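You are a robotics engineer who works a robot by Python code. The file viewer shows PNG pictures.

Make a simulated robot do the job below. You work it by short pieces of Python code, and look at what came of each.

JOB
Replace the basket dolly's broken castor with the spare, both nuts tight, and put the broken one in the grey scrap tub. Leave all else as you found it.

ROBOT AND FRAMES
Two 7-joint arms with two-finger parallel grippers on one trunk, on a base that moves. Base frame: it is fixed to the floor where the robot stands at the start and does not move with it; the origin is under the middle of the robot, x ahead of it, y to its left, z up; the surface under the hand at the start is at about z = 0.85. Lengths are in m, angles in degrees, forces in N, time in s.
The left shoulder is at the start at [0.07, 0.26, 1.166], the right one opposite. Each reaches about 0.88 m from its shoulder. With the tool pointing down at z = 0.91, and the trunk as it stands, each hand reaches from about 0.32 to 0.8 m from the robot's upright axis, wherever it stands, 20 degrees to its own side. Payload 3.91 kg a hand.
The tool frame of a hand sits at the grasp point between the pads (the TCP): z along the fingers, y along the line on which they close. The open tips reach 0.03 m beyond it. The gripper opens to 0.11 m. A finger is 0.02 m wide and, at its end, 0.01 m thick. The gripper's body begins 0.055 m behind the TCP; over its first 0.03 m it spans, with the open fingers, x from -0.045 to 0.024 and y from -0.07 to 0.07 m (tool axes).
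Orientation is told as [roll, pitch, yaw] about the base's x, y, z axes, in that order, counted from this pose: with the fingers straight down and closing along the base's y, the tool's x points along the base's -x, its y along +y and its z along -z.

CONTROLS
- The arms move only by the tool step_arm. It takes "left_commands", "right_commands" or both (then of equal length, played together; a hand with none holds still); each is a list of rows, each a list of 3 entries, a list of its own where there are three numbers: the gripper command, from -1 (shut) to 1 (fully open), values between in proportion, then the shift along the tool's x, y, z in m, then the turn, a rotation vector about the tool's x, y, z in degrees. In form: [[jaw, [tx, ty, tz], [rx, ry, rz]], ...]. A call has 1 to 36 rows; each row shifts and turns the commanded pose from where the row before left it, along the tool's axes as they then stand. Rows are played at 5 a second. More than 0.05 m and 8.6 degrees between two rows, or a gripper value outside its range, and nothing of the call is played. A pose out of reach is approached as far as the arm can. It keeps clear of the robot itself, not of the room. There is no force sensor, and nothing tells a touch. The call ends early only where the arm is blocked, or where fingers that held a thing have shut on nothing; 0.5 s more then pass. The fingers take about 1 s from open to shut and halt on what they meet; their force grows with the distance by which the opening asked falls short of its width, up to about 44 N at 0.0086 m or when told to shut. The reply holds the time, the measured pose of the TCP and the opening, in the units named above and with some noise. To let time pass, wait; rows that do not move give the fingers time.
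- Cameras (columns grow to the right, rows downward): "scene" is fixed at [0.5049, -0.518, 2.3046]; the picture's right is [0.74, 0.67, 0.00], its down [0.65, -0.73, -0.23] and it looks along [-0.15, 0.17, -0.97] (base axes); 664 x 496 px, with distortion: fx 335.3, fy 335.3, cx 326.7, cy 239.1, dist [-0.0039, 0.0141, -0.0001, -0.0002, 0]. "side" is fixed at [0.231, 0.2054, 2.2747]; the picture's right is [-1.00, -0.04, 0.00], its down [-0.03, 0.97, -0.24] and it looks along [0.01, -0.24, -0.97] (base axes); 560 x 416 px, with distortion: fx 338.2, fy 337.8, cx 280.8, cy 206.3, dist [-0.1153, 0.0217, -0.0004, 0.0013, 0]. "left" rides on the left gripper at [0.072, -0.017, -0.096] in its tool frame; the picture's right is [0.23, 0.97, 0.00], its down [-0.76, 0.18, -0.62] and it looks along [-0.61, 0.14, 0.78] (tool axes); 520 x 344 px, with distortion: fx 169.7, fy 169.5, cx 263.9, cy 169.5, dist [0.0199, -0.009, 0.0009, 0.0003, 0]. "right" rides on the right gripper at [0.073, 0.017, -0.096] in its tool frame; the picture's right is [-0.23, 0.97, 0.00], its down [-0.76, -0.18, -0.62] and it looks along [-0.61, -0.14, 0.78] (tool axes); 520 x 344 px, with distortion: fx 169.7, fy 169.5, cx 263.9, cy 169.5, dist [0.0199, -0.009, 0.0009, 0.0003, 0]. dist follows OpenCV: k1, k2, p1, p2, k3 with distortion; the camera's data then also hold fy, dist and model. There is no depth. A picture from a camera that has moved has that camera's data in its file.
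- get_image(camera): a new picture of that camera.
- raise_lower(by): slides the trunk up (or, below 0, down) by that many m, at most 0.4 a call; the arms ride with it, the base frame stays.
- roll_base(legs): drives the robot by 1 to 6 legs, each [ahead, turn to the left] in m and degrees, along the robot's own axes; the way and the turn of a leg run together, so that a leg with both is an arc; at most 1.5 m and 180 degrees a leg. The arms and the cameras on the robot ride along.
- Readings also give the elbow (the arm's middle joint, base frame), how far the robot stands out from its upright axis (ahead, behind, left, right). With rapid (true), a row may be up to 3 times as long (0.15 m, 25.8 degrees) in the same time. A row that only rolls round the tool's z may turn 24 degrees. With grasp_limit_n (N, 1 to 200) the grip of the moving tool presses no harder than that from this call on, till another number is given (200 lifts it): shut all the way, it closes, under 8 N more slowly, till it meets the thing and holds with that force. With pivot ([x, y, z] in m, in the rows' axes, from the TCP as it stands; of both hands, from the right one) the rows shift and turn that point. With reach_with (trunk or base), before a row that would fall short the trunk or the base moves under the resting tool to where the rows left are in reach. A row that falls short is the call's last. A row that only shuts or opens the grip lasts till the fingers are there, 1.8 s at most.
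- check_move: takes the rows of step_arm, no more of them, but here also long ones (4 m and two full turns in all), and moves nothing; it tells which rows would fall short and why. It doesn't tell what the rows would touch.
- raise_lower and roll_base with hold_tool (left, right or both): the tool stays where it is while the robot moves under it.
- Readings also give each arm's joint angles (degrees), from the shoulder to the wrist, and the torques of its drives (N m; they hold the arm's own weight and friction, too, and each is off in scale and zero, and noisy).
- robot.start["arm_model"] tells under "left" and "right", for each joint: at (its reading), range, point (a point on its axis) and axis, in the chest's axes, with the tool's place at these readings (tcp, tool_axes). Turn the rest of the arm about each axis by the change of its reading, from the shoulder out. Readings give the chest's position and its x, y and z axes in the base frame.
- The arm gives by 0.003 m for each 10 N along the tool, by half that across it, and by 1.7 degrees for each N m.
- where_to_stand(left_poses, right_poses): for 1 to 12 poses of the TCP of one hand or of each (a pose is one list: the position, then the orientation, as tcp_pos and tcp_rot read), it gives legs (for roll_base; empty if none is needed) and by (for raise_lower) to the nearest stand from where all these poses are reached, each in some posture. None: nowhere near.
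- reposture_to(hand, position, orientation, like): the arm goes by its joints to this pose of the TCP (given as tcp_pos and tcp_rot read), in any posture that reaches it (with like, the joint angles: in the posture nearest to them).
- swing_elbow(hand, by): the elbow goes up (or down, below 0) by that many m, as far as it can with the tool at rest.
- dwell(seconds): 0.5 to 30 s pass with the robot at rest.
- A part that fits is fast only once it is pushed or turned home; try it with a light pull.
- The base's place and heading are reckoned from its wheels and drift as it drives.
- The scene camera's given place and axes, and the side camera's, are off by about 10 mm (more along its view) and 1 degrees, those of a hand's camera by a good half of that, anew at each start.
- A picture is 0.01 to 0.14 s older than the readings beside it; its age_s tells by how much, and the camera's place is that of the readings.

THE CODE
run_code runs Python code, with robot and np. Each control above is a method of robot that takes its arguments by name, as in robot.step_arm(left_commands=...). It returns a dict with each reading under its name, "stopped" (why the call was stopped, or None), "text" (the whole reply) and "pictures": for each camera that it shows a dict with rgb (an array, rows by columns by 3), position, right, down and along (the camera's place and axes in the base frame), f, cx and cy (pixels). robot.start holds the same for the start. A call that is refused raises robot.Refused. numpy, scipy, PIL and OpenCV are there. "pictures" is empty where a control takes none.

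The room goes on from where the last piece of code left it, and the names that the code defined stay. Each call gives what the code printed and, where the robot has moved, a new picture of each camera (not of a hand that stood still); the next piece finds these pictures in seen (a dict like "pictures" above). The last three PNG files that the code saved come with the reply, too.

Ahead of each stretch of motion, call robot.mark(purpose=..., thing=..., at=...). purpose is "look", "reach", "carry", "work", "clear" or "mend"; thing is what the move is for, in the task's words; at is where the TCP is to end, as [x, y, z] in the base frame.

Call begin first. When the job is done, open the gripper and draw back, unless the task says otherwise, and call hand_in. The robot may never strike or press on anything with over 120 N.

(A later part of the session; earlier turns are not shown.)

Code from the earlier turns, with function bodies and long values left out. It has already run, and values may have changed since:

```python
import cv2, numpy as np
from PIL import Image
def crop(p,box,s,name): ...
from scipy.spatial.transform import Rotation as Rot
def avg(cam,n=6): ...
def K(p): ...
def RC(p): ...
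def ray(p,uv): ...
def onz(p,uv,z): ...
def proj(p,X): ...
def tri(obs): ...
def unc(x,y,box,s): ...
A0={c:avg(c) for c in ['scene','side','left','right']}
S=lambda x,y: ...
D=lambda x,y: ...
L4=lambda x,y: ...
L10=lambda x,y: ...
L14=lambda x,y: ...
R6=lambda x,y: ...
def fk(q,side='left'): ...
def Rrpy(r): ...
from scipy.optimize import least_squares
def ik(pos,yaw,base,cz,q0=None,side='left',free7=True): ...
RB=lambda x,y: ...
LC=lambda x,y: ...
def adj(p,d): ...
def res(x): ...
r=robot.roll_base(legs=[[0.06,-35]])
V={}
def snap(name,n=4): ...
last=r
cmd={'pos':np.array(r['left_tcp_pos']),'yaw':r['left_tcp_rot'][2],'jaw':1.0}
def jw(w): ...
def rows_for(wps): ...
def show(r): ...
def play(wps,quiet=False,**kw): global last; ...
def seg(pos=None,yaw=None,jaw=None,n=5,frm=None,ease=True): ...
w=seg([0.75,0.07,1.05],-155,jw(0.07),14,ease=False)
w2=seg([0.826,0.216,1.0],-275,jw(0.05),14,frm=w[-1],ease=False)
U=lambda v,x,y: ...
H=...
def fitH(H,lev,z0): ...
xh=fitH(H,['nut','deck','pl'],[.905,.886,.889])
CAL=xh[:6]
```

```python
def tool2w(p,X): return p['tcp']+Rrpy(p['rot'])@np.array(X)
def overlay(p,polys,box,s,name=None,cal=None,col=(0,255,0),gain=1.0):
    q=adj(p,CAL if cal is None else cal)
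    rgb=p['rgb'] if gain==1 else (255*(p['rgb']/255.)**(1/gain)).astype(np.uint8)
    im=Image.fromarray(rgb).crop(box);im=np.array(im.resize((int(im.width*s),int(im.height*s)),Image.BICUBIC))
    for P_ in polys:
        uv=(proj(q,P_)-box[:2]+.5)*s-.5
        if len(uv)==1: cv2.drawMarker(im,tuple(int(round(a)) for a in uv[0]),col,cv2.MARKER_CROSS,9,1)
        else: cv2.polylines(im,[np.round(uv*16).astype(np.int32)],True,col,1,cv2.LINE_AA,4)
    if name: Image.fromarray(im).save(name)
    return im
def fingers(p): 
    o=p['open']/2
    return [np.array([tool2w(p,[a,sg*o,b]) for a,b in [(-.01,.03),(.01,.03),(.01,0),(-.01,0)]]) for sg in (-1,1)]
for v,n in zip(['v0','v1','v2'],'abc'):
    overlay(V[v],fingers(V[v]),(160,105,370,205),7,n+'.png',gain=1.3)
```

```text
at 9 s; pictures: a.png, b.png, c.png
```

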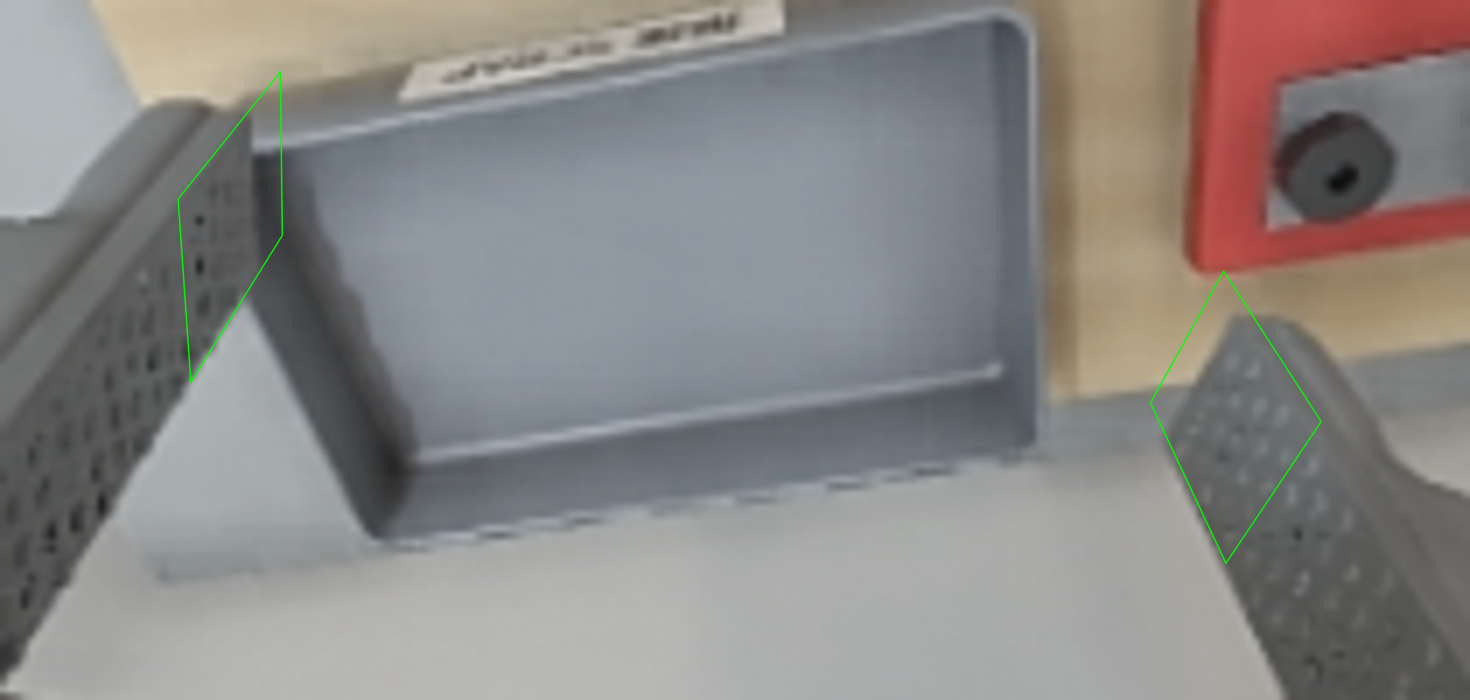

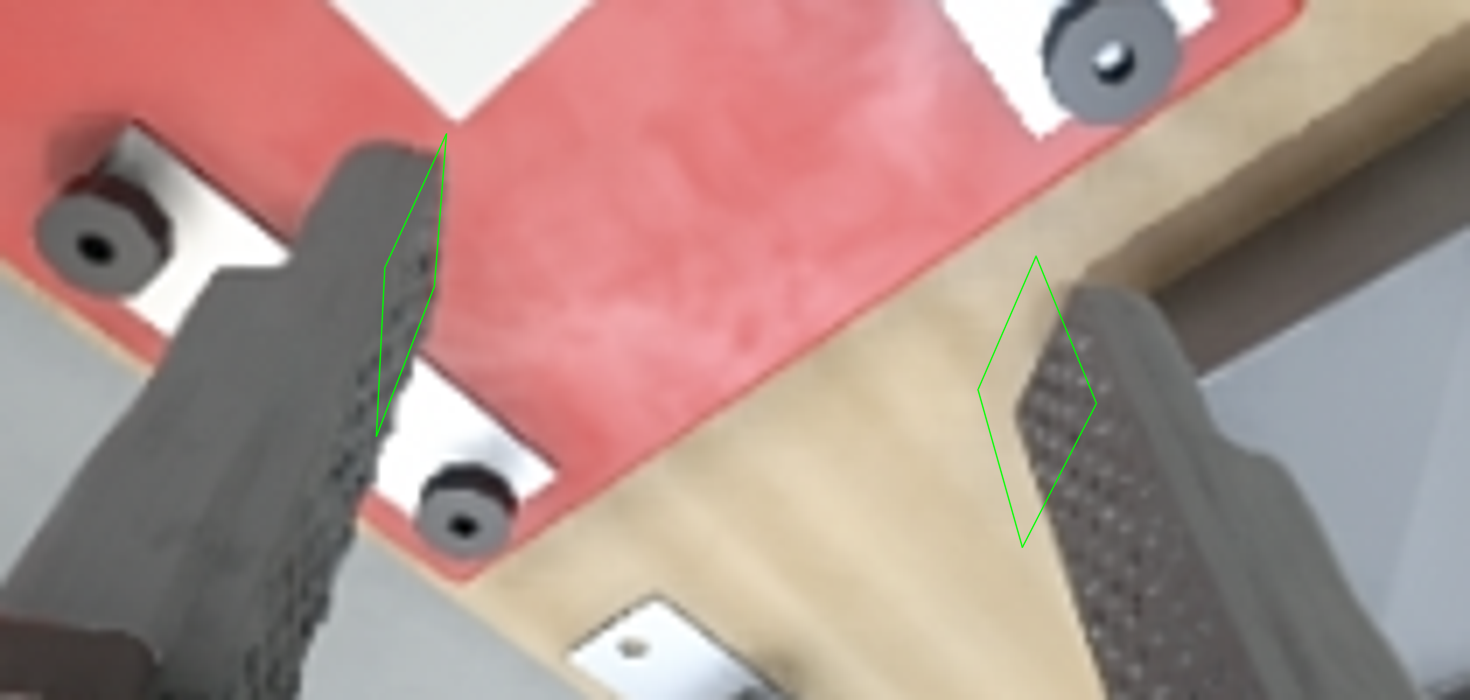

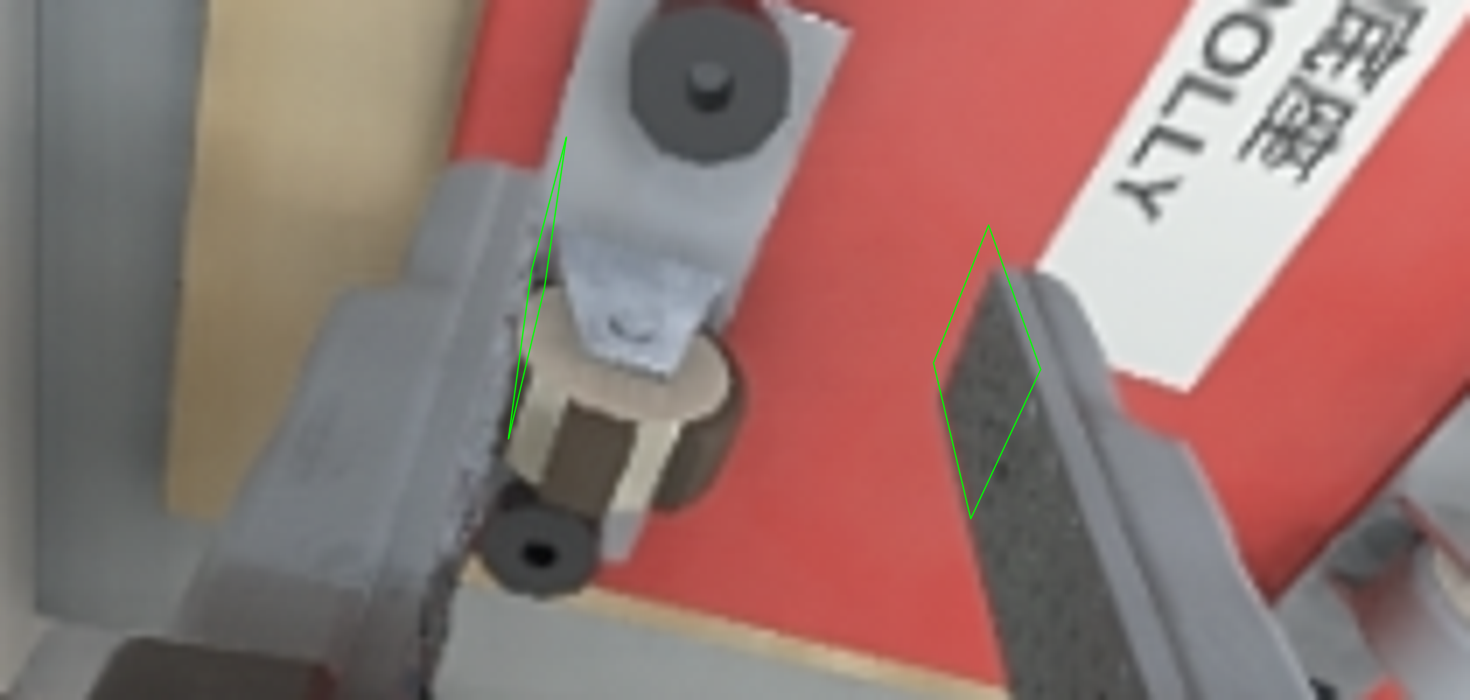

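```python
for v in V:
    p=V[v];R=Rrpy(p['rot']);print(v,(R.T@(p['position']-p['tcp'])).round(4),(R.T@RC(p)).round(4).T.tolist())
p=last['pictures'].get('left') if last['pictures'] else None
print(last['pictures'].keys())
g=robot.get_image(camera='left');print({k:v for k,v in g.items() if k!='pictures'})
for i in range(5):
    p=robot.get_image(camera='left')['pictures']['left'];print(p['position'],p['right'],p['along'],p['age_s'])
p=robot.start['pictures']['left'];R=Rrpy(robot.start['left_tcp_rot']);print(R.T@(p['position']-robot.start['left_tcp_pos']),(R.T@RC(p)).round(4).T.tolist())
p=A0['left'];print(R.T@(p['position']-robot.start['left_tcp_pos']))
print(seen['left']['position'])
```

```text
v0 [ 0.0716 -0.0166 -0.0951] [[0.2291, 0.9735, 0.0009], [-0.7606, 0.1795, -0.6239], [-0.6075, 0.1422, 0.7815]]
v1 [ 0.0747 -0.0142 -0.0959] [[0.2279, 0.9737, 0.0007], [-0.7621, 0.1789, -0.6224], [-0.606, 0.1413, 0.7828]]
v2 [ 0.0725 -0.0176 -0.096 ] [[0.2277, 0.9738, -0.0007], [-0.7609, 0.1774, -0.6241], [-0.6077, 0.1426, 0.7814]]
dict_keys([])
{'stopped': None, 'text': 'taken', 'taken': ''}
[0.8386 0.1413 1.0948] [-0.9904 -0.1385  0.0024] [-0.0883  0.6182 -0.7811] 0.037
[0.8386 0.1413 1.0948] [-0.9904 -0.1385  0.0024] [-0.0883  0.6182 -0.7811] 0.037
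[0.8386 0.1413 1.0948] [-0.9904 -0.1385  0.0024] [-0.0883  0.6182 -0.7811] 0.037
[0.8386 0.1413 1.0948] [-0.9904 -0.1385  0.0024] [-0.0883  0.6182 -0.7811] 0.037
[0.8386 0.1413 1.0948] [-0.9904 -0.1385  0.0024] [-0.0883  0.6182 -0.7811] 0.037
[ 0.07066952 -0.01752337 -0.0962    ] [[0.2292, 0.9734, -0.0006], [-0.7621, 0.1791, -0.6223], [-0.6056, 0.1432, 0.7828]]
[ 0.07066952 -0.01752337 -0.0962    ]
[0.8386 0.1413 1.0948]
at 9 s; pictures: none, as the robot has not moved
```

```python
a=robot.get_image(camera='left')['pictures']['left']['rgb'].astype(int);b=robot.get_image(camera='left')['pictures']['left']['rgb'].astype(int);print('img diff',np.abs(a-b).mean())
print(robot.check_move(left_commands=[[cmd['jaw'],[0,0,0],[0,0,0]]]).keys())
print(last['text'])
for i in range(3):
    r=robot.dwell(seconds=0.5);p=robot.get_image(camera='left')['pictures']['left'];R=Rrpy(r['left_tcp_rot'])
    print(r['left_tcp_pos'],r['left_tcp_rot'],r['right_tcp_pos'],r['chest position'],r['robot x, y, heading'],p['position'],(R.T@(p['position']-r['left_tcp_pos'])).round(4),(R.T@RC(p)).round(4).T.tolist())
```

```text
img diff 10.685183735837805
dict_keys(['stopped', 'text', 'every row is in reach', 'pictures'])
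clock: 9.1
left_tcp_pos: [0.8275, 0.2151, 0.9988]
left_tcp_rot: [0.1, 0.0, 84.8]
left_opening: 0.0499
left_joint angles: [129.5, 55.6, -147.8, 67.2, -76.6, 28.5, -145.7]
left_joint torques: [14.42, -7.55, 8.05, -2.51, 0.01, -0.12, -0.17]
left_elbow: [0.5982, 0.2914, 1.2906]
right_tcp_pos: [0.3114, -0.3083, 1.0989]
right_tcp_rot: [0.0, 0.0, -35.4]
right_opening: 0.11
right_joint angles: [120.8, 15.7, -84.1, 124.5, -83.7, 32.3, -157.8]
right_joint torques: [18.03, 0.06, 10.03, -3.6, -0.04, 0.15, 0.17]
right_elbow: [0.1817, -0.5156, 1.3578]
left joints allow a turn about the tool's z of: [20.0, -320.0]
trunk travel left (down, up): [-0.676, 0.264]
robot x, y, heading: [0.0598, -0.0203, -35.3]
stands out: [0.571, 0.284, 0.686, 0.4]
chest position: [0.0563, -0.0175, 1.1668]
chest axes: [[0.815, -0.5794, 0.0], [0.5794, 0.815, 0.0], [0.0, 0.0, 1.0]]
[0.8275, 0.2151, 0.9987] [0.1, 0.0, 84.9] [0.3115, -0.3082, 1.0989] [0.0565, -0.0174, 1.1668] [0.0598, -0.0203, -35.3] [0.8388 0.1413 1.0947] [ 0.0725 -0.0176 -0.096 ] [[0.2273, 0.9739, -0.0006], [-0.7609, 0.1771, -0.6242], [-0.6077, 0.1423, 0.7812]]
[0.8276, 0.2151, 0.9987] [0.1, 0.0, 84.9] [0.3116, -0.3082, 1.0989] [0.0565, -0.0174, 1.1668] [0.0598, -0.0203, -35.3] [0.8389 0.1413 1.0947] [ 0.0725 -0.0176 -0.096 ] [[0.2274, 0.9738, -0.0007], [-0.7609, 0.1772, -0.6242], [-0.6076, 0.1424, 0.7813]]
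[0.8276, 0.2151, 0.9987] [0.1, 0.0, 84.9] [0.3116, -0.3082, 1.0989] [0.0566, -0.0174, 1.1668] [0.0598, -0.0203, -35.3] [0.8389 0.1413 1.0947] [ 0.0725 -0.0176 -0.096 ] [[0.2274, 0.9738, -0.0007], [-0.7609, 0.1771, -0.6242], [-0.6077, 0.1424, 0.7812]]
at 11 s; pictures: scene, side
```

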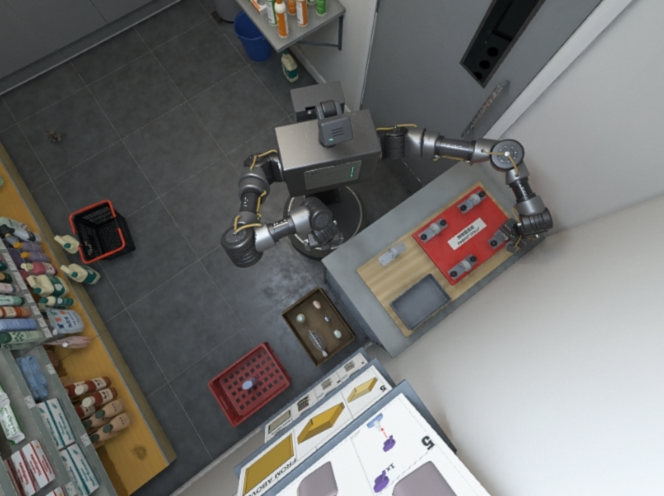

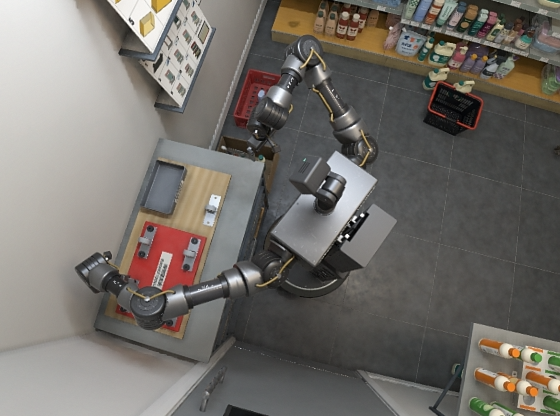

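```python
last=r;snap('v2',12)
Mt=np.array([0.0722,-0.0170,-0.096]);u_,_,vt_=np.linalg.svd(np.array([[0.2278,0.9737,0],[-0.7611,0.178,-0.6236],[-0.6072,0.142,0.7817]]).T);MR=u_@vt_
def toolpose(p):
    R=RC(p)@MR.T;return p['position']-R@Mt,R
def tool2w(p,X):
    t,R=toolpose(p);return t+R@np.array(X)
TC=dict(V['v2']);TC['position']=Mt;TC['right'],TC['down'],TC['along']=MR.T
FT=[]
for o,pts in [(0.1098,[(1,1,1235,318),(-1,1,1166,440),(1,-1,251,118),(-1,-1,252,285)]),(0.0698,[(1,1,1072,288),(-1,1,1016,412),(1,-1,445,155),(-1,-1,432,315)]),(0.0499,[(1,1,993,271),(-1,1,938,398),(1,-1,541,175)])]:
    for sx,sy,a,b in pts: FT.append((sx,sy,o,np.array(unc(a,b,(160,105),7))))
def fres(c,hw=.01,tz=.03,dy=0):
    q=adj(TC,c);return np.concatenate([proj(q,[sx*hw,sy*(o/2+dy),tz])[0]-uv for sx,sy,o,uv in FT])
def wadj(p,d):
    q=dict(p);q['position']=p['position']+d[:3];Rn=Rot.from_rotvec(d[3:6]).as_matrix()@RC(p);q['right'],q['down'],q['along']=Rn.T;return q
def fitH(H,lev,z0,views):
    names=list(H);nl=len(lev);nv=len(views);o=8+6*nv
    def res(x):
        z=dict(zip(lev,x[o:o+nl]));r=[];C={v:wadj(adj(V[v],x[:6]),x[8+6*i:14+6*i]) for i,v in enumerate(views)}
        for i,n in enumerate(names):
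            X=np.r_[x[o+nl+2*i:o+2+nl+2*i],z[H[n][1]]]
            for v,uv in H[n][0]: r+=list((proj(C[v],X)[0]-uv)/.35)
        for i in range(nv): r+=list(x[8+6*i:11+6*i]/.0012)+list(x[11+6*i:14+6*i]/np.radians(.1))
        r+=list(fres(x[:6],.01+x[6],.03,x[7])/.4)+[x[6]/.001,x[7]/.0005]
        r+=list(x[:3]/.004)+list(x[3:6]/np.radians(.4));return np.array(r)
    x0=np.r_[np.zeros(o),z0,np.concatenate([tri([(V[v],uv) for v,uv in H[n][0]])[0][:2] for n in names])]
    s=least_squares(res,x0,loss='soft_l1');x=s.x;sd=np.sqrt(np.diag(np.linalg.inv(s.jac.T@s.jac)))
    print(s.cost,(x[:3]*1000).round(1),np.degrees(x[3:6]).round(2),x[6:8].round(4),x[o:o+nl].round(4),'sd',(sd[:3]*1000).round(1),np.degrees(sd[3:6]).round(2),sd[o:o+nl].round(4))
    for i,v in enumerate(views):print(v,(x[8+6*i:11+6*i]*1000).round(1),(toolpose(V[v])[0]+x[8+6*i:11+6*i]).round(4),V[v]['tcp'],V[v]['cmd'][0])
    for i,n in enumerate(names):print(n,x[o+nl+2*i:o+2+nl+2*i].round(4))
    print(fres(x[:6],.01+x[6],.03,x[7]).round(1))
    return x
xh=fitH(H,['nut','deck','pl'],[.905,.886,.889],['v0','v1','v2']);CAL=xh[:6]
```

```text
22.526406580540144 [-1.6 -2.3  8.8] [ 0.06 -0.37  0.44] [-0.0007  0.0005] [0.8931 0.8734 0.8766] sd [0.5 0.5 1. ] [0.22 0.18 0.16] [0.002 0.002 0.002]
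v0 [ 0.3 -0.2  0.2] [ 0.6582 -0.1248  1.099 ] [ 0.6572 -0.1245  1.0997] [ 0.6572 -0.1245  1.0997]
v1 [-0.8  0.  -0.3] [0.7529 0.0686 1.0506] [0.7502 0.0699 1.0512] [0.75 0.07 1.05]
v2 [0.4 0.2 0.1] [0.8286 0.215  0.9989] [0.8276 0.2151 0.9987] [0.826 0.216 1.   ]
C2 [0.8078 0.1053]
C1 [ 0.7847 -0.004 ]
B1 [0.8335 0.2207]
N2 [0.6111 0.1482]
N3 [0.636  0.2644]
lab1 [0.7244 0.0861]
lab2 [0.6796 0.096 ]
pC2a [0.7892 0.1209]
pC1a [ 0.7606 -0.0123]
pC1b [ 0.803  -0.0208]
pN2 [0.6352 0.1549]
pN3 [0.6556 0.2477]
pN3b [0.6135 0.257 ]
[ 0.3 -0.  -0.1  0.3 -0.3 -0.   0.3 -1.7  0.3 -0.4 -0.2  0.3  0.1  0.4
  0.3 -1.2 -0.3 -0.3 -0.1  0.3 -0.2  0.3]
at 11 s; pictures: none, as the robot has not moved
```

```python
from scipy.ndimage import map_coordinates,gaussian_filter
from scipy.optimize import minimize
from scipy.spatial import ConvexHull
ZN,ZD,ZP=0.8931,0.8734,0.8766
def poly(c,af,ang,z,n=12):
    a=np.radians(ang+180/n+360/n*np.arange(n));R=af/2/np.cos(np.pi/n)
    return np.c_[c[0]+R*np.cos(a),c[1]+R*np.sin(a),np.full(n,z)]
def nutpolys(c,af,ang,zt,h=.016): return [poly(c,af,ang,zt),poly(c,af,ang,zt-h),poly(c,.009,0,zt,24)]
def nutfit(p,c,zt,af=None,h=.016,angs=range(0,30,5)):
    q=adj(p,CAL);g=np.sqrt(p['rgb'].astype(float).max(2))
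    def sc(x):
        A=x[3]/1000 if af is None else af
        cc=np.array(c[:2])+x[:2]/1000
        uv=proj(q,np.r_[poly(cc,A,x[2],zt),poly(cc,A,x[2],zt-h)]);uv=uv[ConvexHull(uv).vertices]
        d=np.roll(uv,-1,0)-uv;Ln=np.linalg.norm(d,axis=1);nn=np.c_[d[:,1],-d[:,0]]/Ln[:,None]
        t=np.linspace(.06,.94,8)[:,None,None];P_=uv+t*d
        f=lambda Q:map_coordinates(g,[Q[...,1],Q[...,0]],order=1)
        e=f(P_+.7*nn)-f(P_-.7*nn);e=np.sign(e)*np.sqrt(np.abs(e)+.3)
        return -(e.mean(0)*Ln).sum()/Ln.sum()
    out=[]
    for a in angs:
        x0=np.array([0,0,a,31.]);s=minimize(sc,x0,method='Nelder-Mead',options={'initial_simplex':np.r_[[x0],x0+np.diag([1,1,3,1])],'xatol':.02,'fatol':1e-4});out.append((s.fun,s.x))
    out.sort(key=lambda t:t[0]);f,x=out[0]
    return (np.array(c[:2])+x[:2]/1000).round(4),round(x[2]%30,1),round(x[3]/1000 if af is None else af,4),round(f,3)
nB1=nutfit(V['v2'],[.8335,.2207],ZN);nC2=nutfit(V['v1'],[.8085,.1053],ZN);print(nB1,nC2,nutfit(V['v1'],[.6368,.2644],ZN),nutfit(V['v2'],[.6107,.148],ZN))
overlay(V['v2'],nutpolys(nB1[0],nB1[2],nB1[1],ZN),(215,85,325,200),9,'a.png',gain=1.4)
q1=adj(V['v1'],CAL);q2=adj(V['v2'],CAL)
uu=np.array([np.sin(np.radians(12.3)),np.cos(np.radians(12.3))]);ww=np.array([uu[1],-uu[0]])
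c3=onz(q1,unc(810,697,(0,0),9),ZN)
for xy in [(612,316),(546,513)]:
    X=onz(q1,unc(*xy,(0,0),9),ZP);print('fork base',(X-c3)[:2]@uu,(X-c3)[:2]@ww)
def onplane(q,uv,X0,n):
    o,d=ray(q,uv);return o+d*((X0-o)@n)/(d@n)
for xy in [(312,398),(281,498),(380,445)]:
    X_=onplane(q1,unc(*xy,(0,0),9),X,np.r_[uu,0]);print('fork top',(X_-c3)[:2]@ww,X_[2])
print('B2',onz(q2,unc(200,890,(215,85),9),ZN),'B1',onz(q2,unc(417,293,(215,85),9),ZN))
qt=adj(TC,CAL)
for xy in [(445,155),(375,142),(345,155),(285,265),(218,268),(150,372),(0,580)]:
    print('finger',(onplane(qt,unc(*xy,(160,105),7),np.array([.01,0,0]),np.array([1.,0,0]))+[0,.0349,0]).round(4))
```

```text
(array([0.8341, 0.2192]), np.float64(27.4), np.float64(0.0293), np.float64(-1.193)) (array([0.8089, 0.1047]), np.float64(28.3), np.float64(0.027), np.float64(-1.776)) (array([0.6373, 0.2644]), np.float64(19.0), np.float64(0.0272), np.float64(-1.416)) (array([0.6099, 0.1484]), np.float64(13.6), np.float64(0.0263), np.float64(-1.545))
fork base 0.04210602430280611 0.017729895262084884
fork base 0.04130054859070877 -0.015925859395423143
fork top 0.008566682373379838 0.9157663094108959
fork top -0.00676742802079834 0.9159690151947928
fork top -1.0642829096475867e-05 0.9050680896878116
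B2 [0.85781429 0.33100903 0.8931    ] B1 [0.83319207 0.22077545 0.8931    ]
finger [ 0.01   -0.0005  0.0293]
finger [ 0.01   -0.0076  0.029 ]
finger [ 0.01   -0.0096  0.0249]
finger [ 0.01   -0.0092  0.0028]
finger [ 0.01   -0.014   0.0004]
finger [ 0.01   -0.0138 -0.0149]
finger [ 0.01   -0.0143 -0.0368]
at 11 s; pictures: a.png
```

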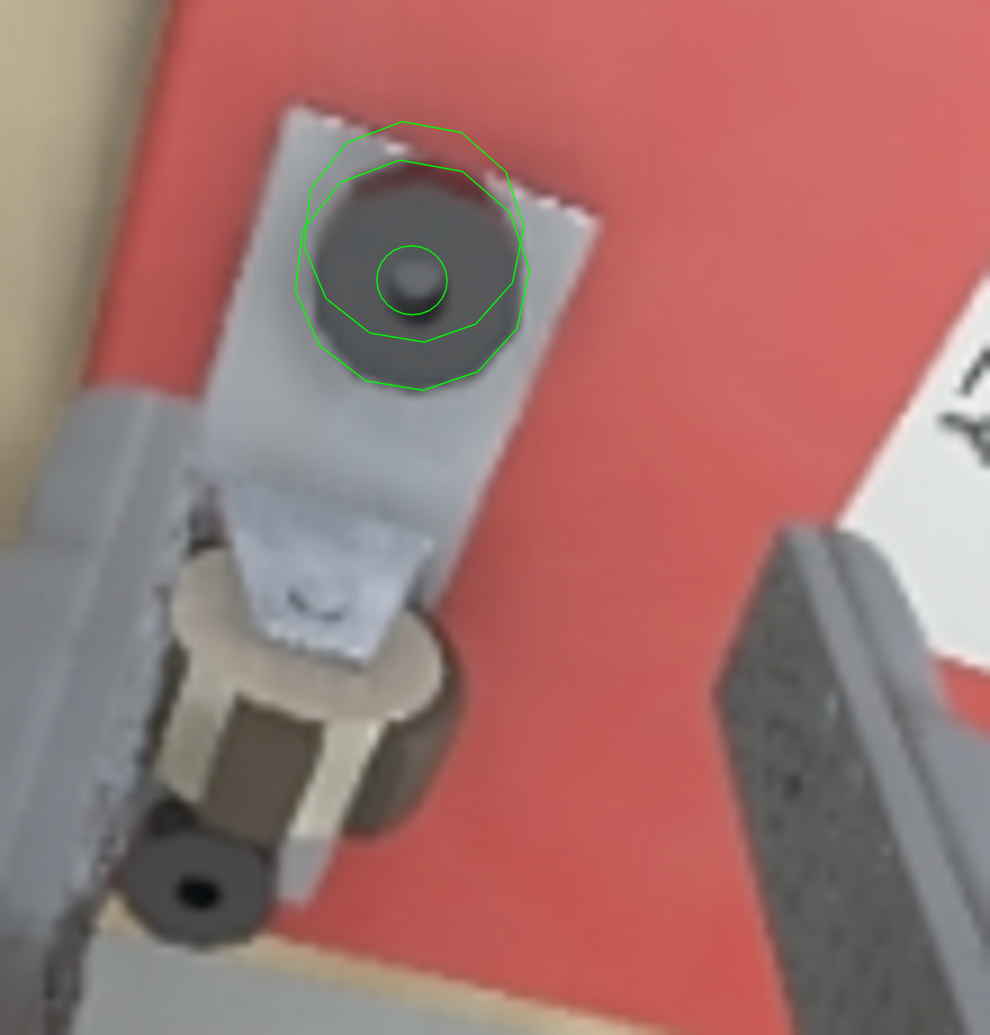

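```python
for h in [.008,.010,.012,.014]:
    print(h,nutfit(V['v2'],[.8333,.2207],ZN,.027,h),nutfit(V['v1'],[.6368,.2644],ZN,.027,h),nutfit(V['v2'],[.6107,.148],ZN,.027,h))
def rect(p,c,z,half=.025,n=450,gain=1.4,yaw=0):
    q=adj(p,CAL);g=np.linspace(-half,half,n);a,b=np.meshgrid(g,-g);cs,sn=np.cos(np.radians(yaw)),np.sin(np.radians(yaw))
    X=np.c_[c[0]+(a*cs-b*sn).ravel(),c[1]+(a*sn+b*cs).ravel(),np.full(n*n,z)];uv=proj(q,X).astype(np.float32)
    im=cv2.remap((255*(p['rgb']/255.)**(1/gain)).astype(np.uint8),uv[:,0].reshape(n,n),uv[:,1].reshape(n,n),cv2.INTER_CUBIC);return im
Image.fromarray(np.hstack([rect(V['v2'],[.8333,.2207],ZN),rect(V['v1'],nC2[0],ZN),rect(V['v1'],[.6368,.2644],ZN)])).save('a.png')
n3=nutfit(V['v1'],[.6368,.2644],ZN,.027,.011)
overlay(V['v1'],nutpolys(n3[0],n3[2],n3[1],ZN,.011),(60,50,130,100),14,'b.png',gain=1.4)
```

```text
0.008 (array([0.8332, 0.2205]), np.float64(28.5), 0.027, np.float64(-1.681)) (array([0.638 , 0.2639]), np.float64(24.8), 0.027, np.float64(-1.573)) (array([0.6112, 0.1481]), np.float64(3.0), 0.027, np.float64(-1.323))
0.01 (array([0.8332, 0.2208]), np.float64(1.6), 0.027, np.float64(-1.701)) (array([0.6374, 0.2645]), np.float64(15.1), 0.027, np.float64(-1.735)) (array([0.6106, 0.1484]), np.float64(21.5), 0.027, np.float64(-1.566))
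0.012 (array([0.8332, 0.2211]), np.float64(3.7), 0.027, np.float64(-1.693)) (array([0.6367, 0.2651]), np.float64(15.9), 0.027, np.float64(-1.718)) (array([0.6101, 0.1487]), np.float64(19.0), 0.027, np.float64(-1.58))
0.014 (array([0.8332, 0.2213]), np.float64(4.4), 0.027, np.float64(-1.66)) (array([0.6361, 0.2656]), np.float64(13.6), 0.027, np.float64(-1.537)) (array([0.6102, 0.1487]), np.float64(16.0), 0.027, np.float64(-1.557))
at 11 s; pictures: a.png, b.png
```

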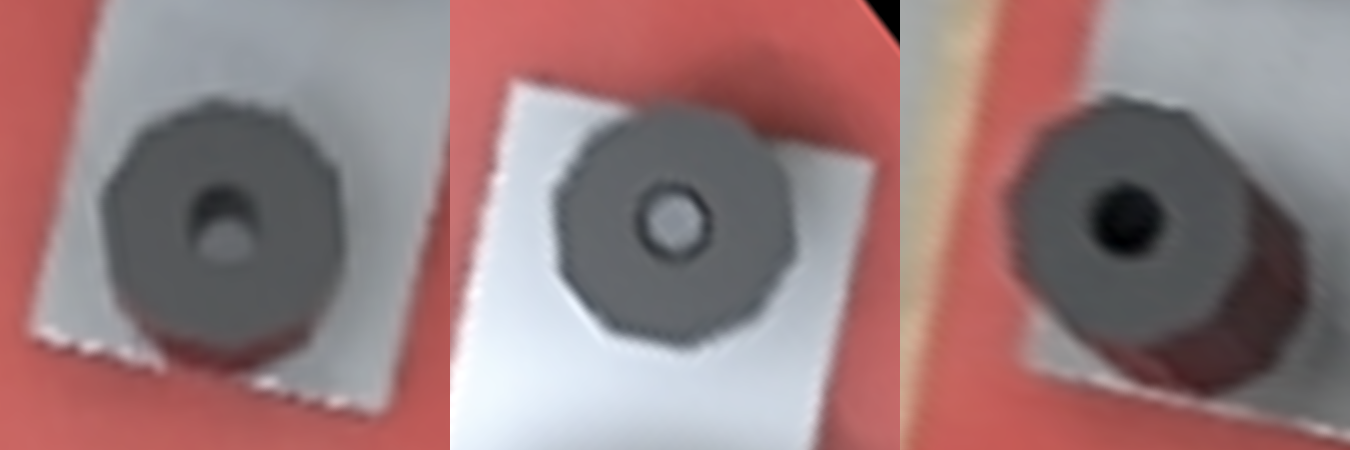

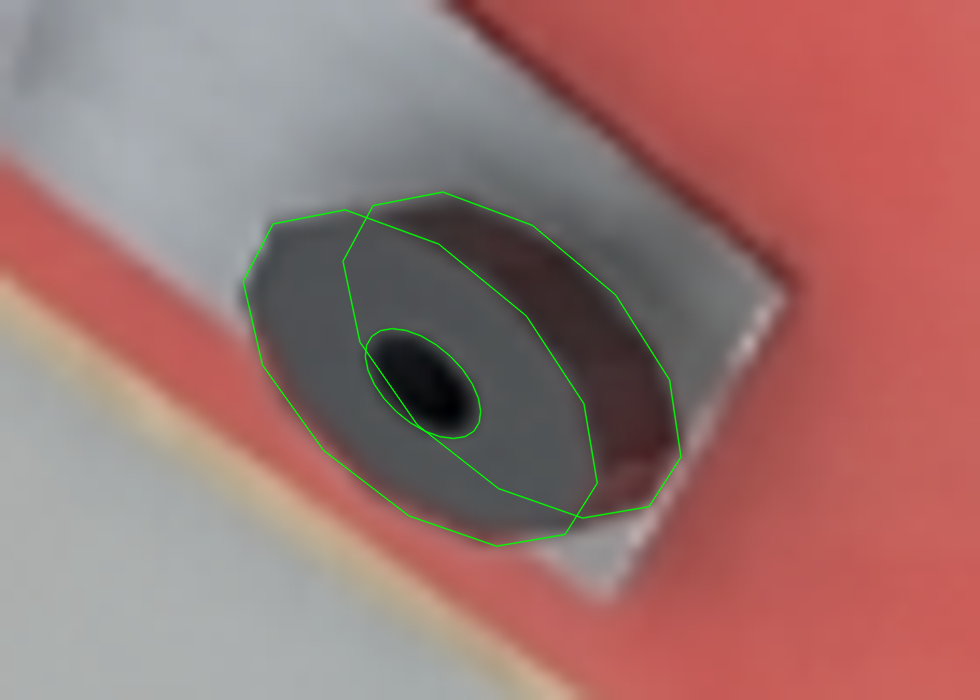

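```python
poly.__defaults__=(10,)
def nutpolys(c,af,ang,zt,h=.011): return [poly(c,af,ang,zt),poly(c,af,ang,zt-h),poly(c,.008,0,zt,24)]
def nutfit(p,c,zt,af=None,h=.011,angs=range(0,36,6)):
    q=adj(p,CAL);g=np.sqrt(p['rgb'].astype(float).max(2))
    def sc(x):
        A=x[3]/1000 if af is None else af
        cc=np.array(c[:2])+x[:2]/1000
        uv=proj(q,np.r_[poly(cc,A,x[2],zt),poly(cc,A,x[2],zt-h)]);uv=uv[ConvexHull(uv).vertices]
        d=np.roll(uv,-1,0)-uv;Ln=np.linalg.norm(d,axis=1);nn=np.c_[d[:,1],-d[:,0]]/Ln[:,None]
        t=np.linspace(.06,.94,8)[:,None,None];P_=uv+t*d
        f=lambda Q:map_coordinates(g,[Q[...,1],Q[...,0]],order=1)
        e=f(P_+.7*nn)-f(P_-.7*nn);e=np.sign(e)*(np.sqrt(np.abs(e)+.3)-np.sqrt(.3))
        return -(e.mean(0)*Ln).sum()/Ln.sum()
    out=[]
    for a in angs:
        x0=np.array([0,0,a,26.]);s=minimize(sc,x0,method='Nelder-Mead',options={'initial_simplex':np.r_[[x0],x0+np.diag([.7,.7,3,.7])],'xatol':.02,'fatol':1e-4});out.append((s.fun,s.x))
    out.sort(key=lambda t:t[0]);f,x=out[0]
    return (np.array(c[:2])+x[:2]/1000).round(4),float(round(x[2]%36,1)),float(round(x[3]/1000 if af is None else af,4)),float(round(f,3))
nB1=nutfit(V['v2'],[.8332,.2208],ZN);print(nB1,nutfit(V['v1'],[.8089,.1047],ZN),nutfit(V['v2'],[.8578,.331],ZN))
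ys=[nB1[1]-90+36*k for k in range(-8,-3)];print(ys)
y0=min(y for y in ys if y>=-294)
off=toolpose(V['v2'])[0]-cmd['pos'];print(off)
def snap(name,n=10):
    p=avg('left',n);p['tcp']=np.array(last['left_tcp_pos']);p['rot']=np.array(last['left_tcp_rot']);p['cmd']=(cmd['pos'].copy(),cmd['yaw']);p['open']=last['left_opening'];p['r']={k:v for k,v in last.items() if k!='pictures'};V[name]=p
    print('  snap',name,'cam-tcp',toolpose(p)[0].round(4));return p
play(seg(np.r_[nB1[0],0.932]-off,y0,jw(0.038),5));snap('v3')
n=nutfit(V['v3'],nB1[0],ZN);print(n)
overlay(V['v3'],nutpolys(n[0],n[2],n[1],ZN)+fingers(V['v3']),(200,90,340,210),8,'a.png',gain=1.4);
```

```text
(array([0.8332, 0.221 ]), 5.9, 0.0267, -1.17) (array([0.8088, 0.1046]), 5.8, 0.0265, -1.251) (array([0.8581, 0.3322]), 3.2, 0.0262, -0.964)
[-372.1, -336.1, -300.1, -264.1, -228.1]
[ 0.00217492 -0.00119641 -0.00121421]
t 12.0 stop None pos [0.8311, 0.2218, 0.9321] rot [0.1, 0.3, 95.8] open 0.0381 | cmd [0.831  0.2222 0.9332] -264.1 
   q [118.2, 59.6, -139.0, 66.1, -73.1, 22.5, -135.0] tau [13.24, -6.1, 7.82, -2.54, 0.09, 0.14, -0.24]
  snap v3 cam-tcp [0.8326 0.222  0.9324]
(array([0.8326, 0.2222]), 7.2, 0.0269, -1.063)
at 12 s; pictures: scene, left, side, a.png
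```

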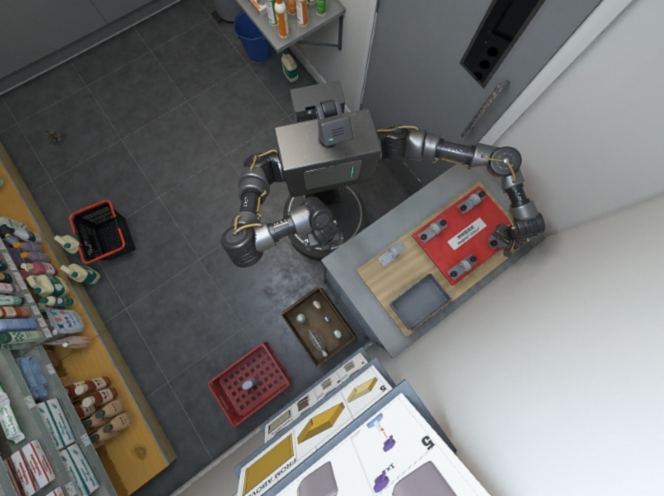

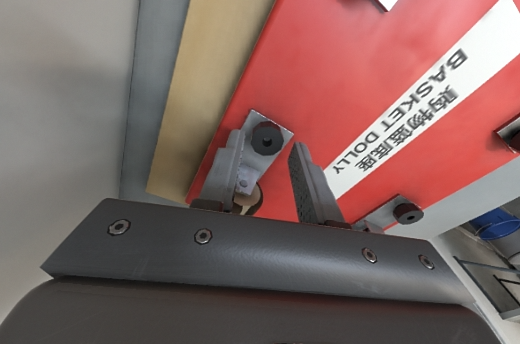

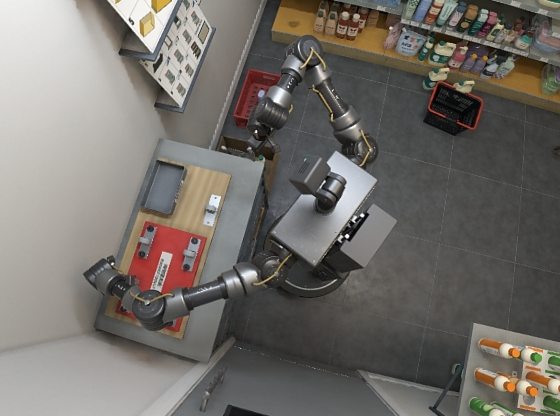

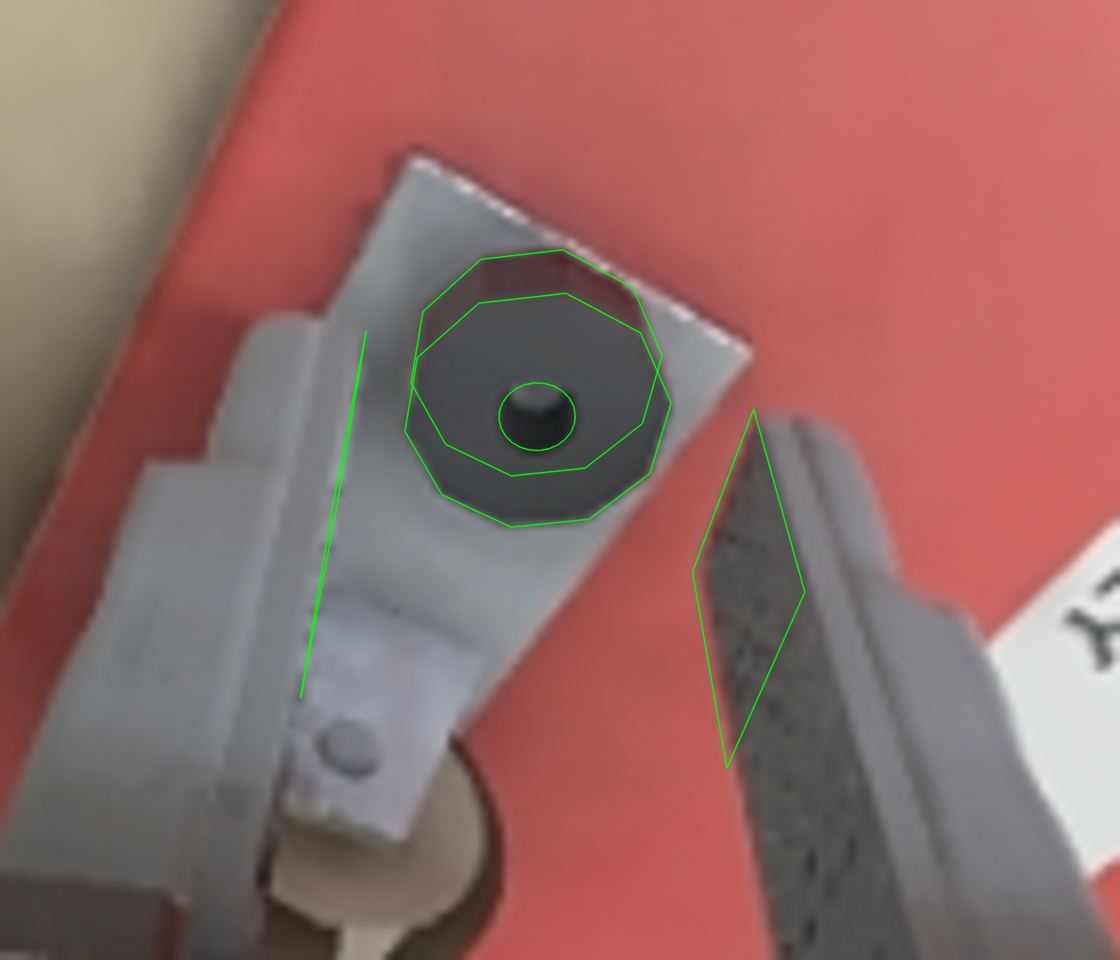

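```python
def intool(p,X):
    t,R=toolpose(p);return R.T@(np.array(X)-t)
print(intool(V['v3'],[*n[0],ZN]))
play(seg(cmd['pos']+[0,0.0002,-0.0226],-263.5,None,3)+[(cmd['pos']+[0,0.0002,-0.0226],-263.5,-1)]);snap('g1')
print(last['left joints allow a turn about the tool\'s z of'])
n=nutfit(V['g1'],n[0],ZN);print(n,intool(V['g1'],[*n[0],ZN]))
overlay(V['g1'],nutpolys(n[0],n[2],n[1],ZN)+fingers(V['g1']),(200,100,340,220),8,'a.png',gain=1.4);
```

```text
[-4.61067032e-04 -5.48793962e-05  3.92470464e-02]
t 13.7 stop None pos [0.833, 0.2219, 0.9115] rot [-0.1, 0.1, 96.6] open 0.026 | cmd [0.831  0.2224 0.9106] -263.5 
   q [113.5, 60.6, -134.6, 65.4, -72.5, 20.1, -134.4] tau [11.81, -3.92, 6.91, -0.81, -0.56, 0.47, -0.21]
  snap g1 cam-tcp [0.8327 0.2208 0.9127]
[40.0, -310.0]
(array([0.8313, 0.222 ]), 10.7, 0.0276, -0.822) [-0.00145946  0.00131616  0.01960971]
at 14 s; pictures: scene, left, side, a.png
```

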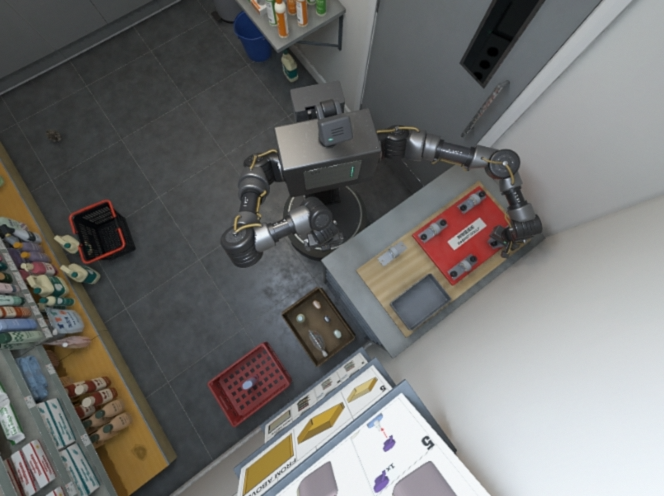

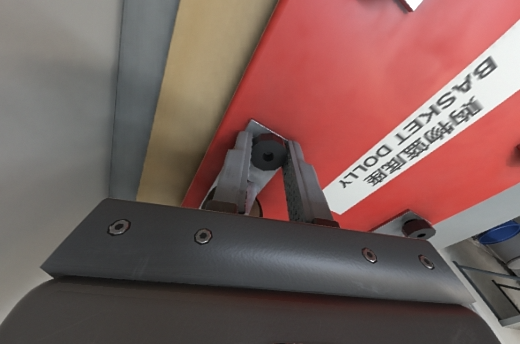

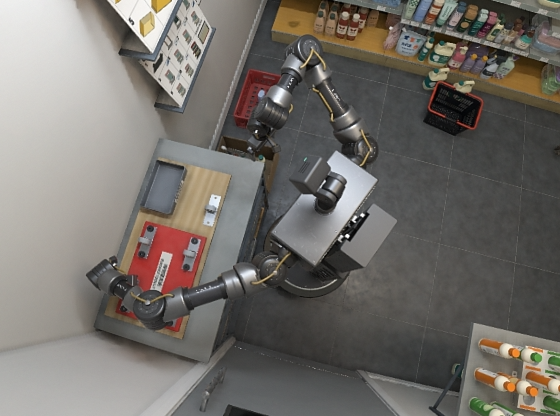

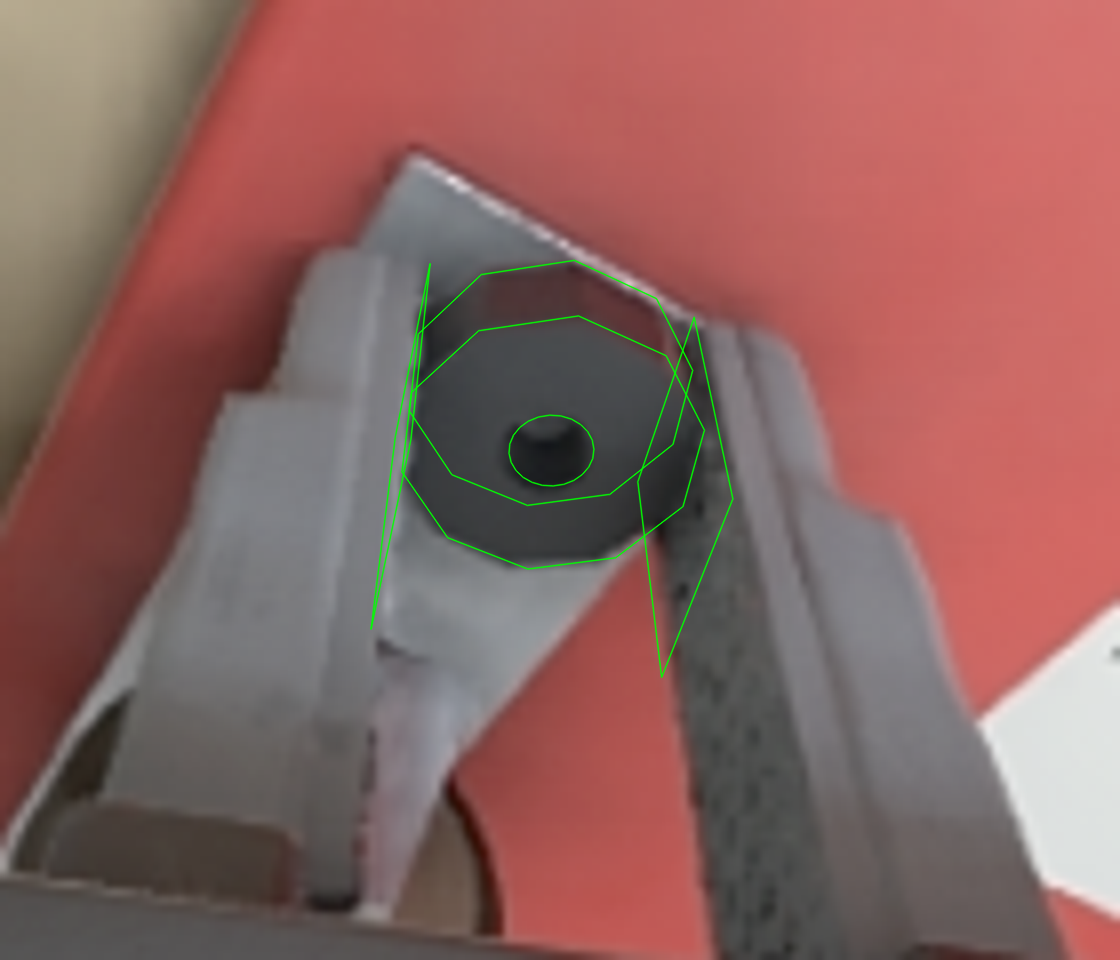

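```python
def jac(r):
    q=np.array(r['left_joint angles'],float);Rc=np.array(r['chest axes']).T;p0,R0_,_=fk(q);p0=p0+R0_@[0,0,.022];J=np.zeros((6,7))
    for i in range(7):
        qq=q.copy();qq[i]+=.01;p,R,_=fk(qq);p=p+R@[0,0,.022];J[:3,i]=Rc@(p-p0)/np.radians(.01);J[3:,i]=Rc@Rot.from_matrix(R@R0_.T).as_rotvec()/np.radians(.01)
    return J
def force(r,r0):
    J=jac(r);d=np.array(r['left_joint torques'])-np.array(r0['left_joint torques']);w=1/np.array([.6,.6,.4,.4,.1,.1,.05])
    A=J[[0,1,2,5]].T;return np.linalg.lstsq(A*w[:,None],d*w,rcond=None)[0].round(2)
Fq=force(last,V['v3']['r']);print('force by hand',Fq)
robot.mark(purpose='work',thing='first nut: unscrew',at=[0.832,0.222,0.913])
c1=cmd['pos'].copy();c1[:2]-=Fq[:2]*0.00015;print(c1)
y=cmd['yaw']
w=[(c1,y+4,-1),(c1,y+12,-1),(c1,y+20,-1)]+[(c1+[0,0,.00012*k],y+20+17.5*k,-1) for k in range(1,5)]
try: play(w)
except robot.Refused as e:
    print('refused',e);play([(c1,b,c) for a,b,c in w])
snap('u1');print(force(last,V['v3']['r']))
overlay(V['u1'],[],(200,100,340,220),8,'a.png',gain=1.4);
```

```text
force by hand [-2.95  0.13 -3.3   0.02]
[0.83146758 0.22237691 0.91061421]
t 15.6 stop None pos [0.8315, 0.2198, 0.9116] rot [0.3, -0.1, -173.5] open 0.026 | cmd [0.8315 0.2224 0.9111] -173.5 
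   q [106.7, 62.4, -120.5, 62.6, -79.4, 14.2, -48.6] tau [14.22, -2.81, 7.64, -2.52, 0.41, -1.57, -0.16]
  snap u1 cam-tcp [0.8319 0.2193 0.9135]
[5.15 5.35 0.73 0.05]
at 16 s; pictures: scene, left, side, a.png
```

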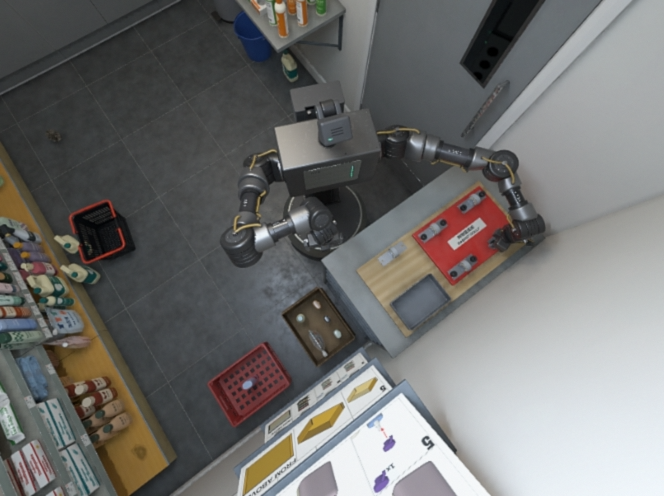

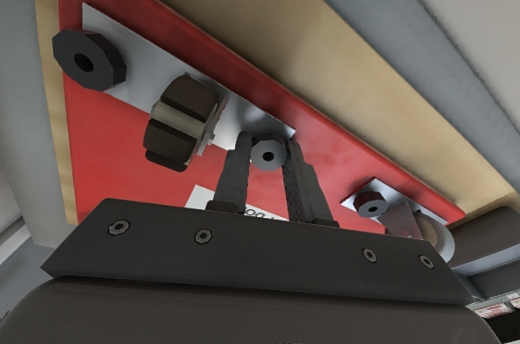

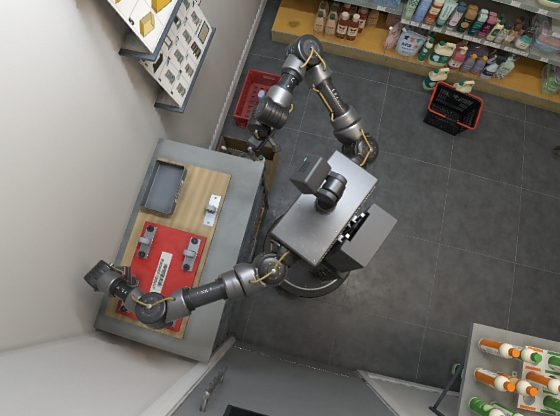

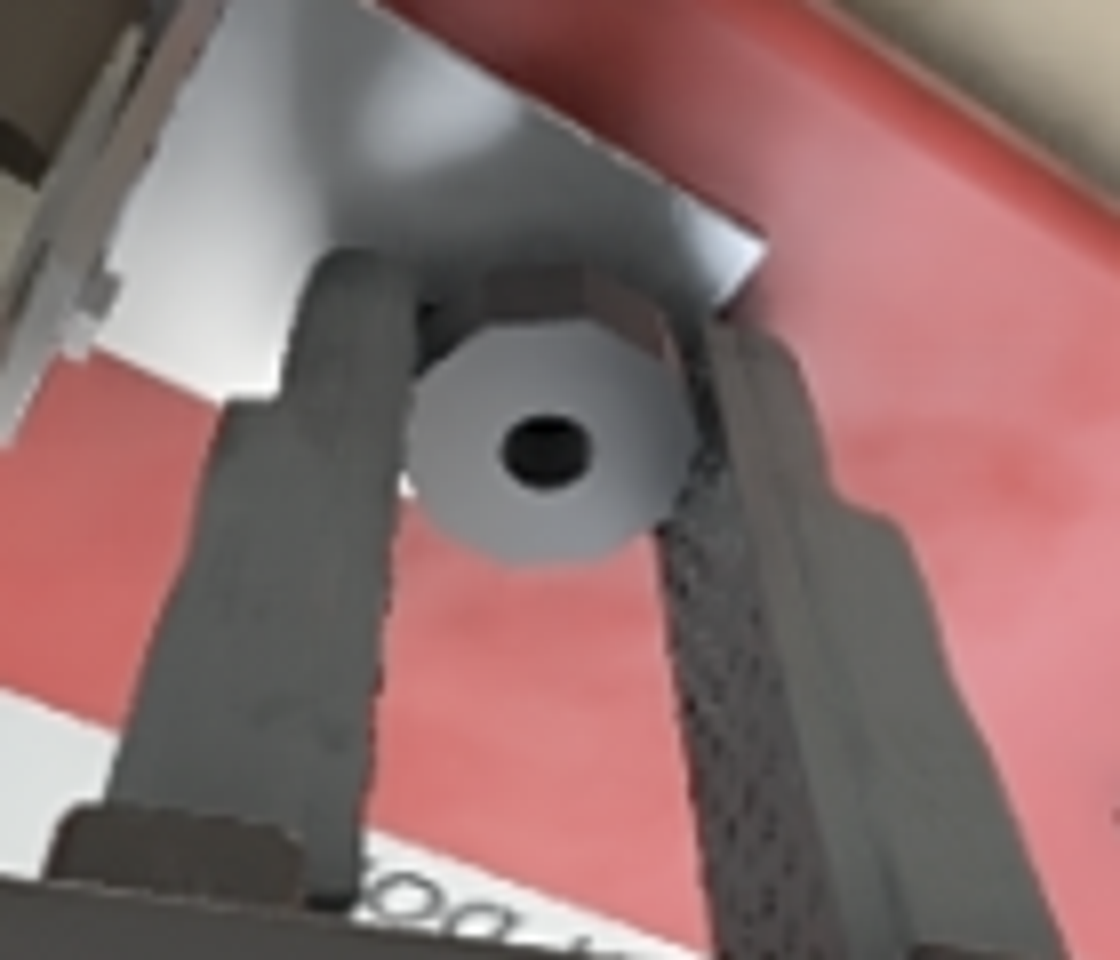

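```python
def tx(y): return Rrpy([0,0,y])[:,0]
def screw(axis,ex,dy,pitch,step=23.9,jaw=-1,z0=None):
    n=int(np.ceil(abs(dy)/step));y=cmd['yaw'];z=cmd['pos'][2] if z0 is None else z0
    return [(np.r_[axis[:2],z+pitch*dy*k/n/360]-ex*tx(y+dy*k/n),y+dy*k/n,jaw) for k in range(1,n+1)]
ex=0.0010;ax1=c1+ex*tx(-263.5);print(ax1)
w=[(np.r_[ax1[:2],cmd['pos'][2]]-ex*tx(cmd['yaw']+8),cmd['yaw']+8,-1)]
sv=dict(cmd);cmd['yaw']+=8;w+=screw(ax1,ex,204,0.002);cmd.update(sv)
play(w);snap('u2');print(force(last,V['v3']['r']))
overlay(V['u2'],[],(200,100,340,220),8,'a.png',gain=1.4);
```

```text
[0.83158078 0.22138334 0.91061421]
t 17.9 stop None pos [0.8329, 0.2217, 0.9131] rot [0.1, -0.1, 38.6] open 0.026 | cmd [0.8324 0.222  0.9122] 38.5 
   q [104.9, 62.1, -116.7, 60.9, -81.7, 12.4, 162.1] tau [12.21, -2.52, 7.31, -0.92, -0.52, -0.02, -0.2]
  snap u2 cam-tcp [0.8342 0.2184 0.9121]
[-1.61  1.67 -1.87  0.03]
at 18 s; pictures: scene, left, side, a.png
```

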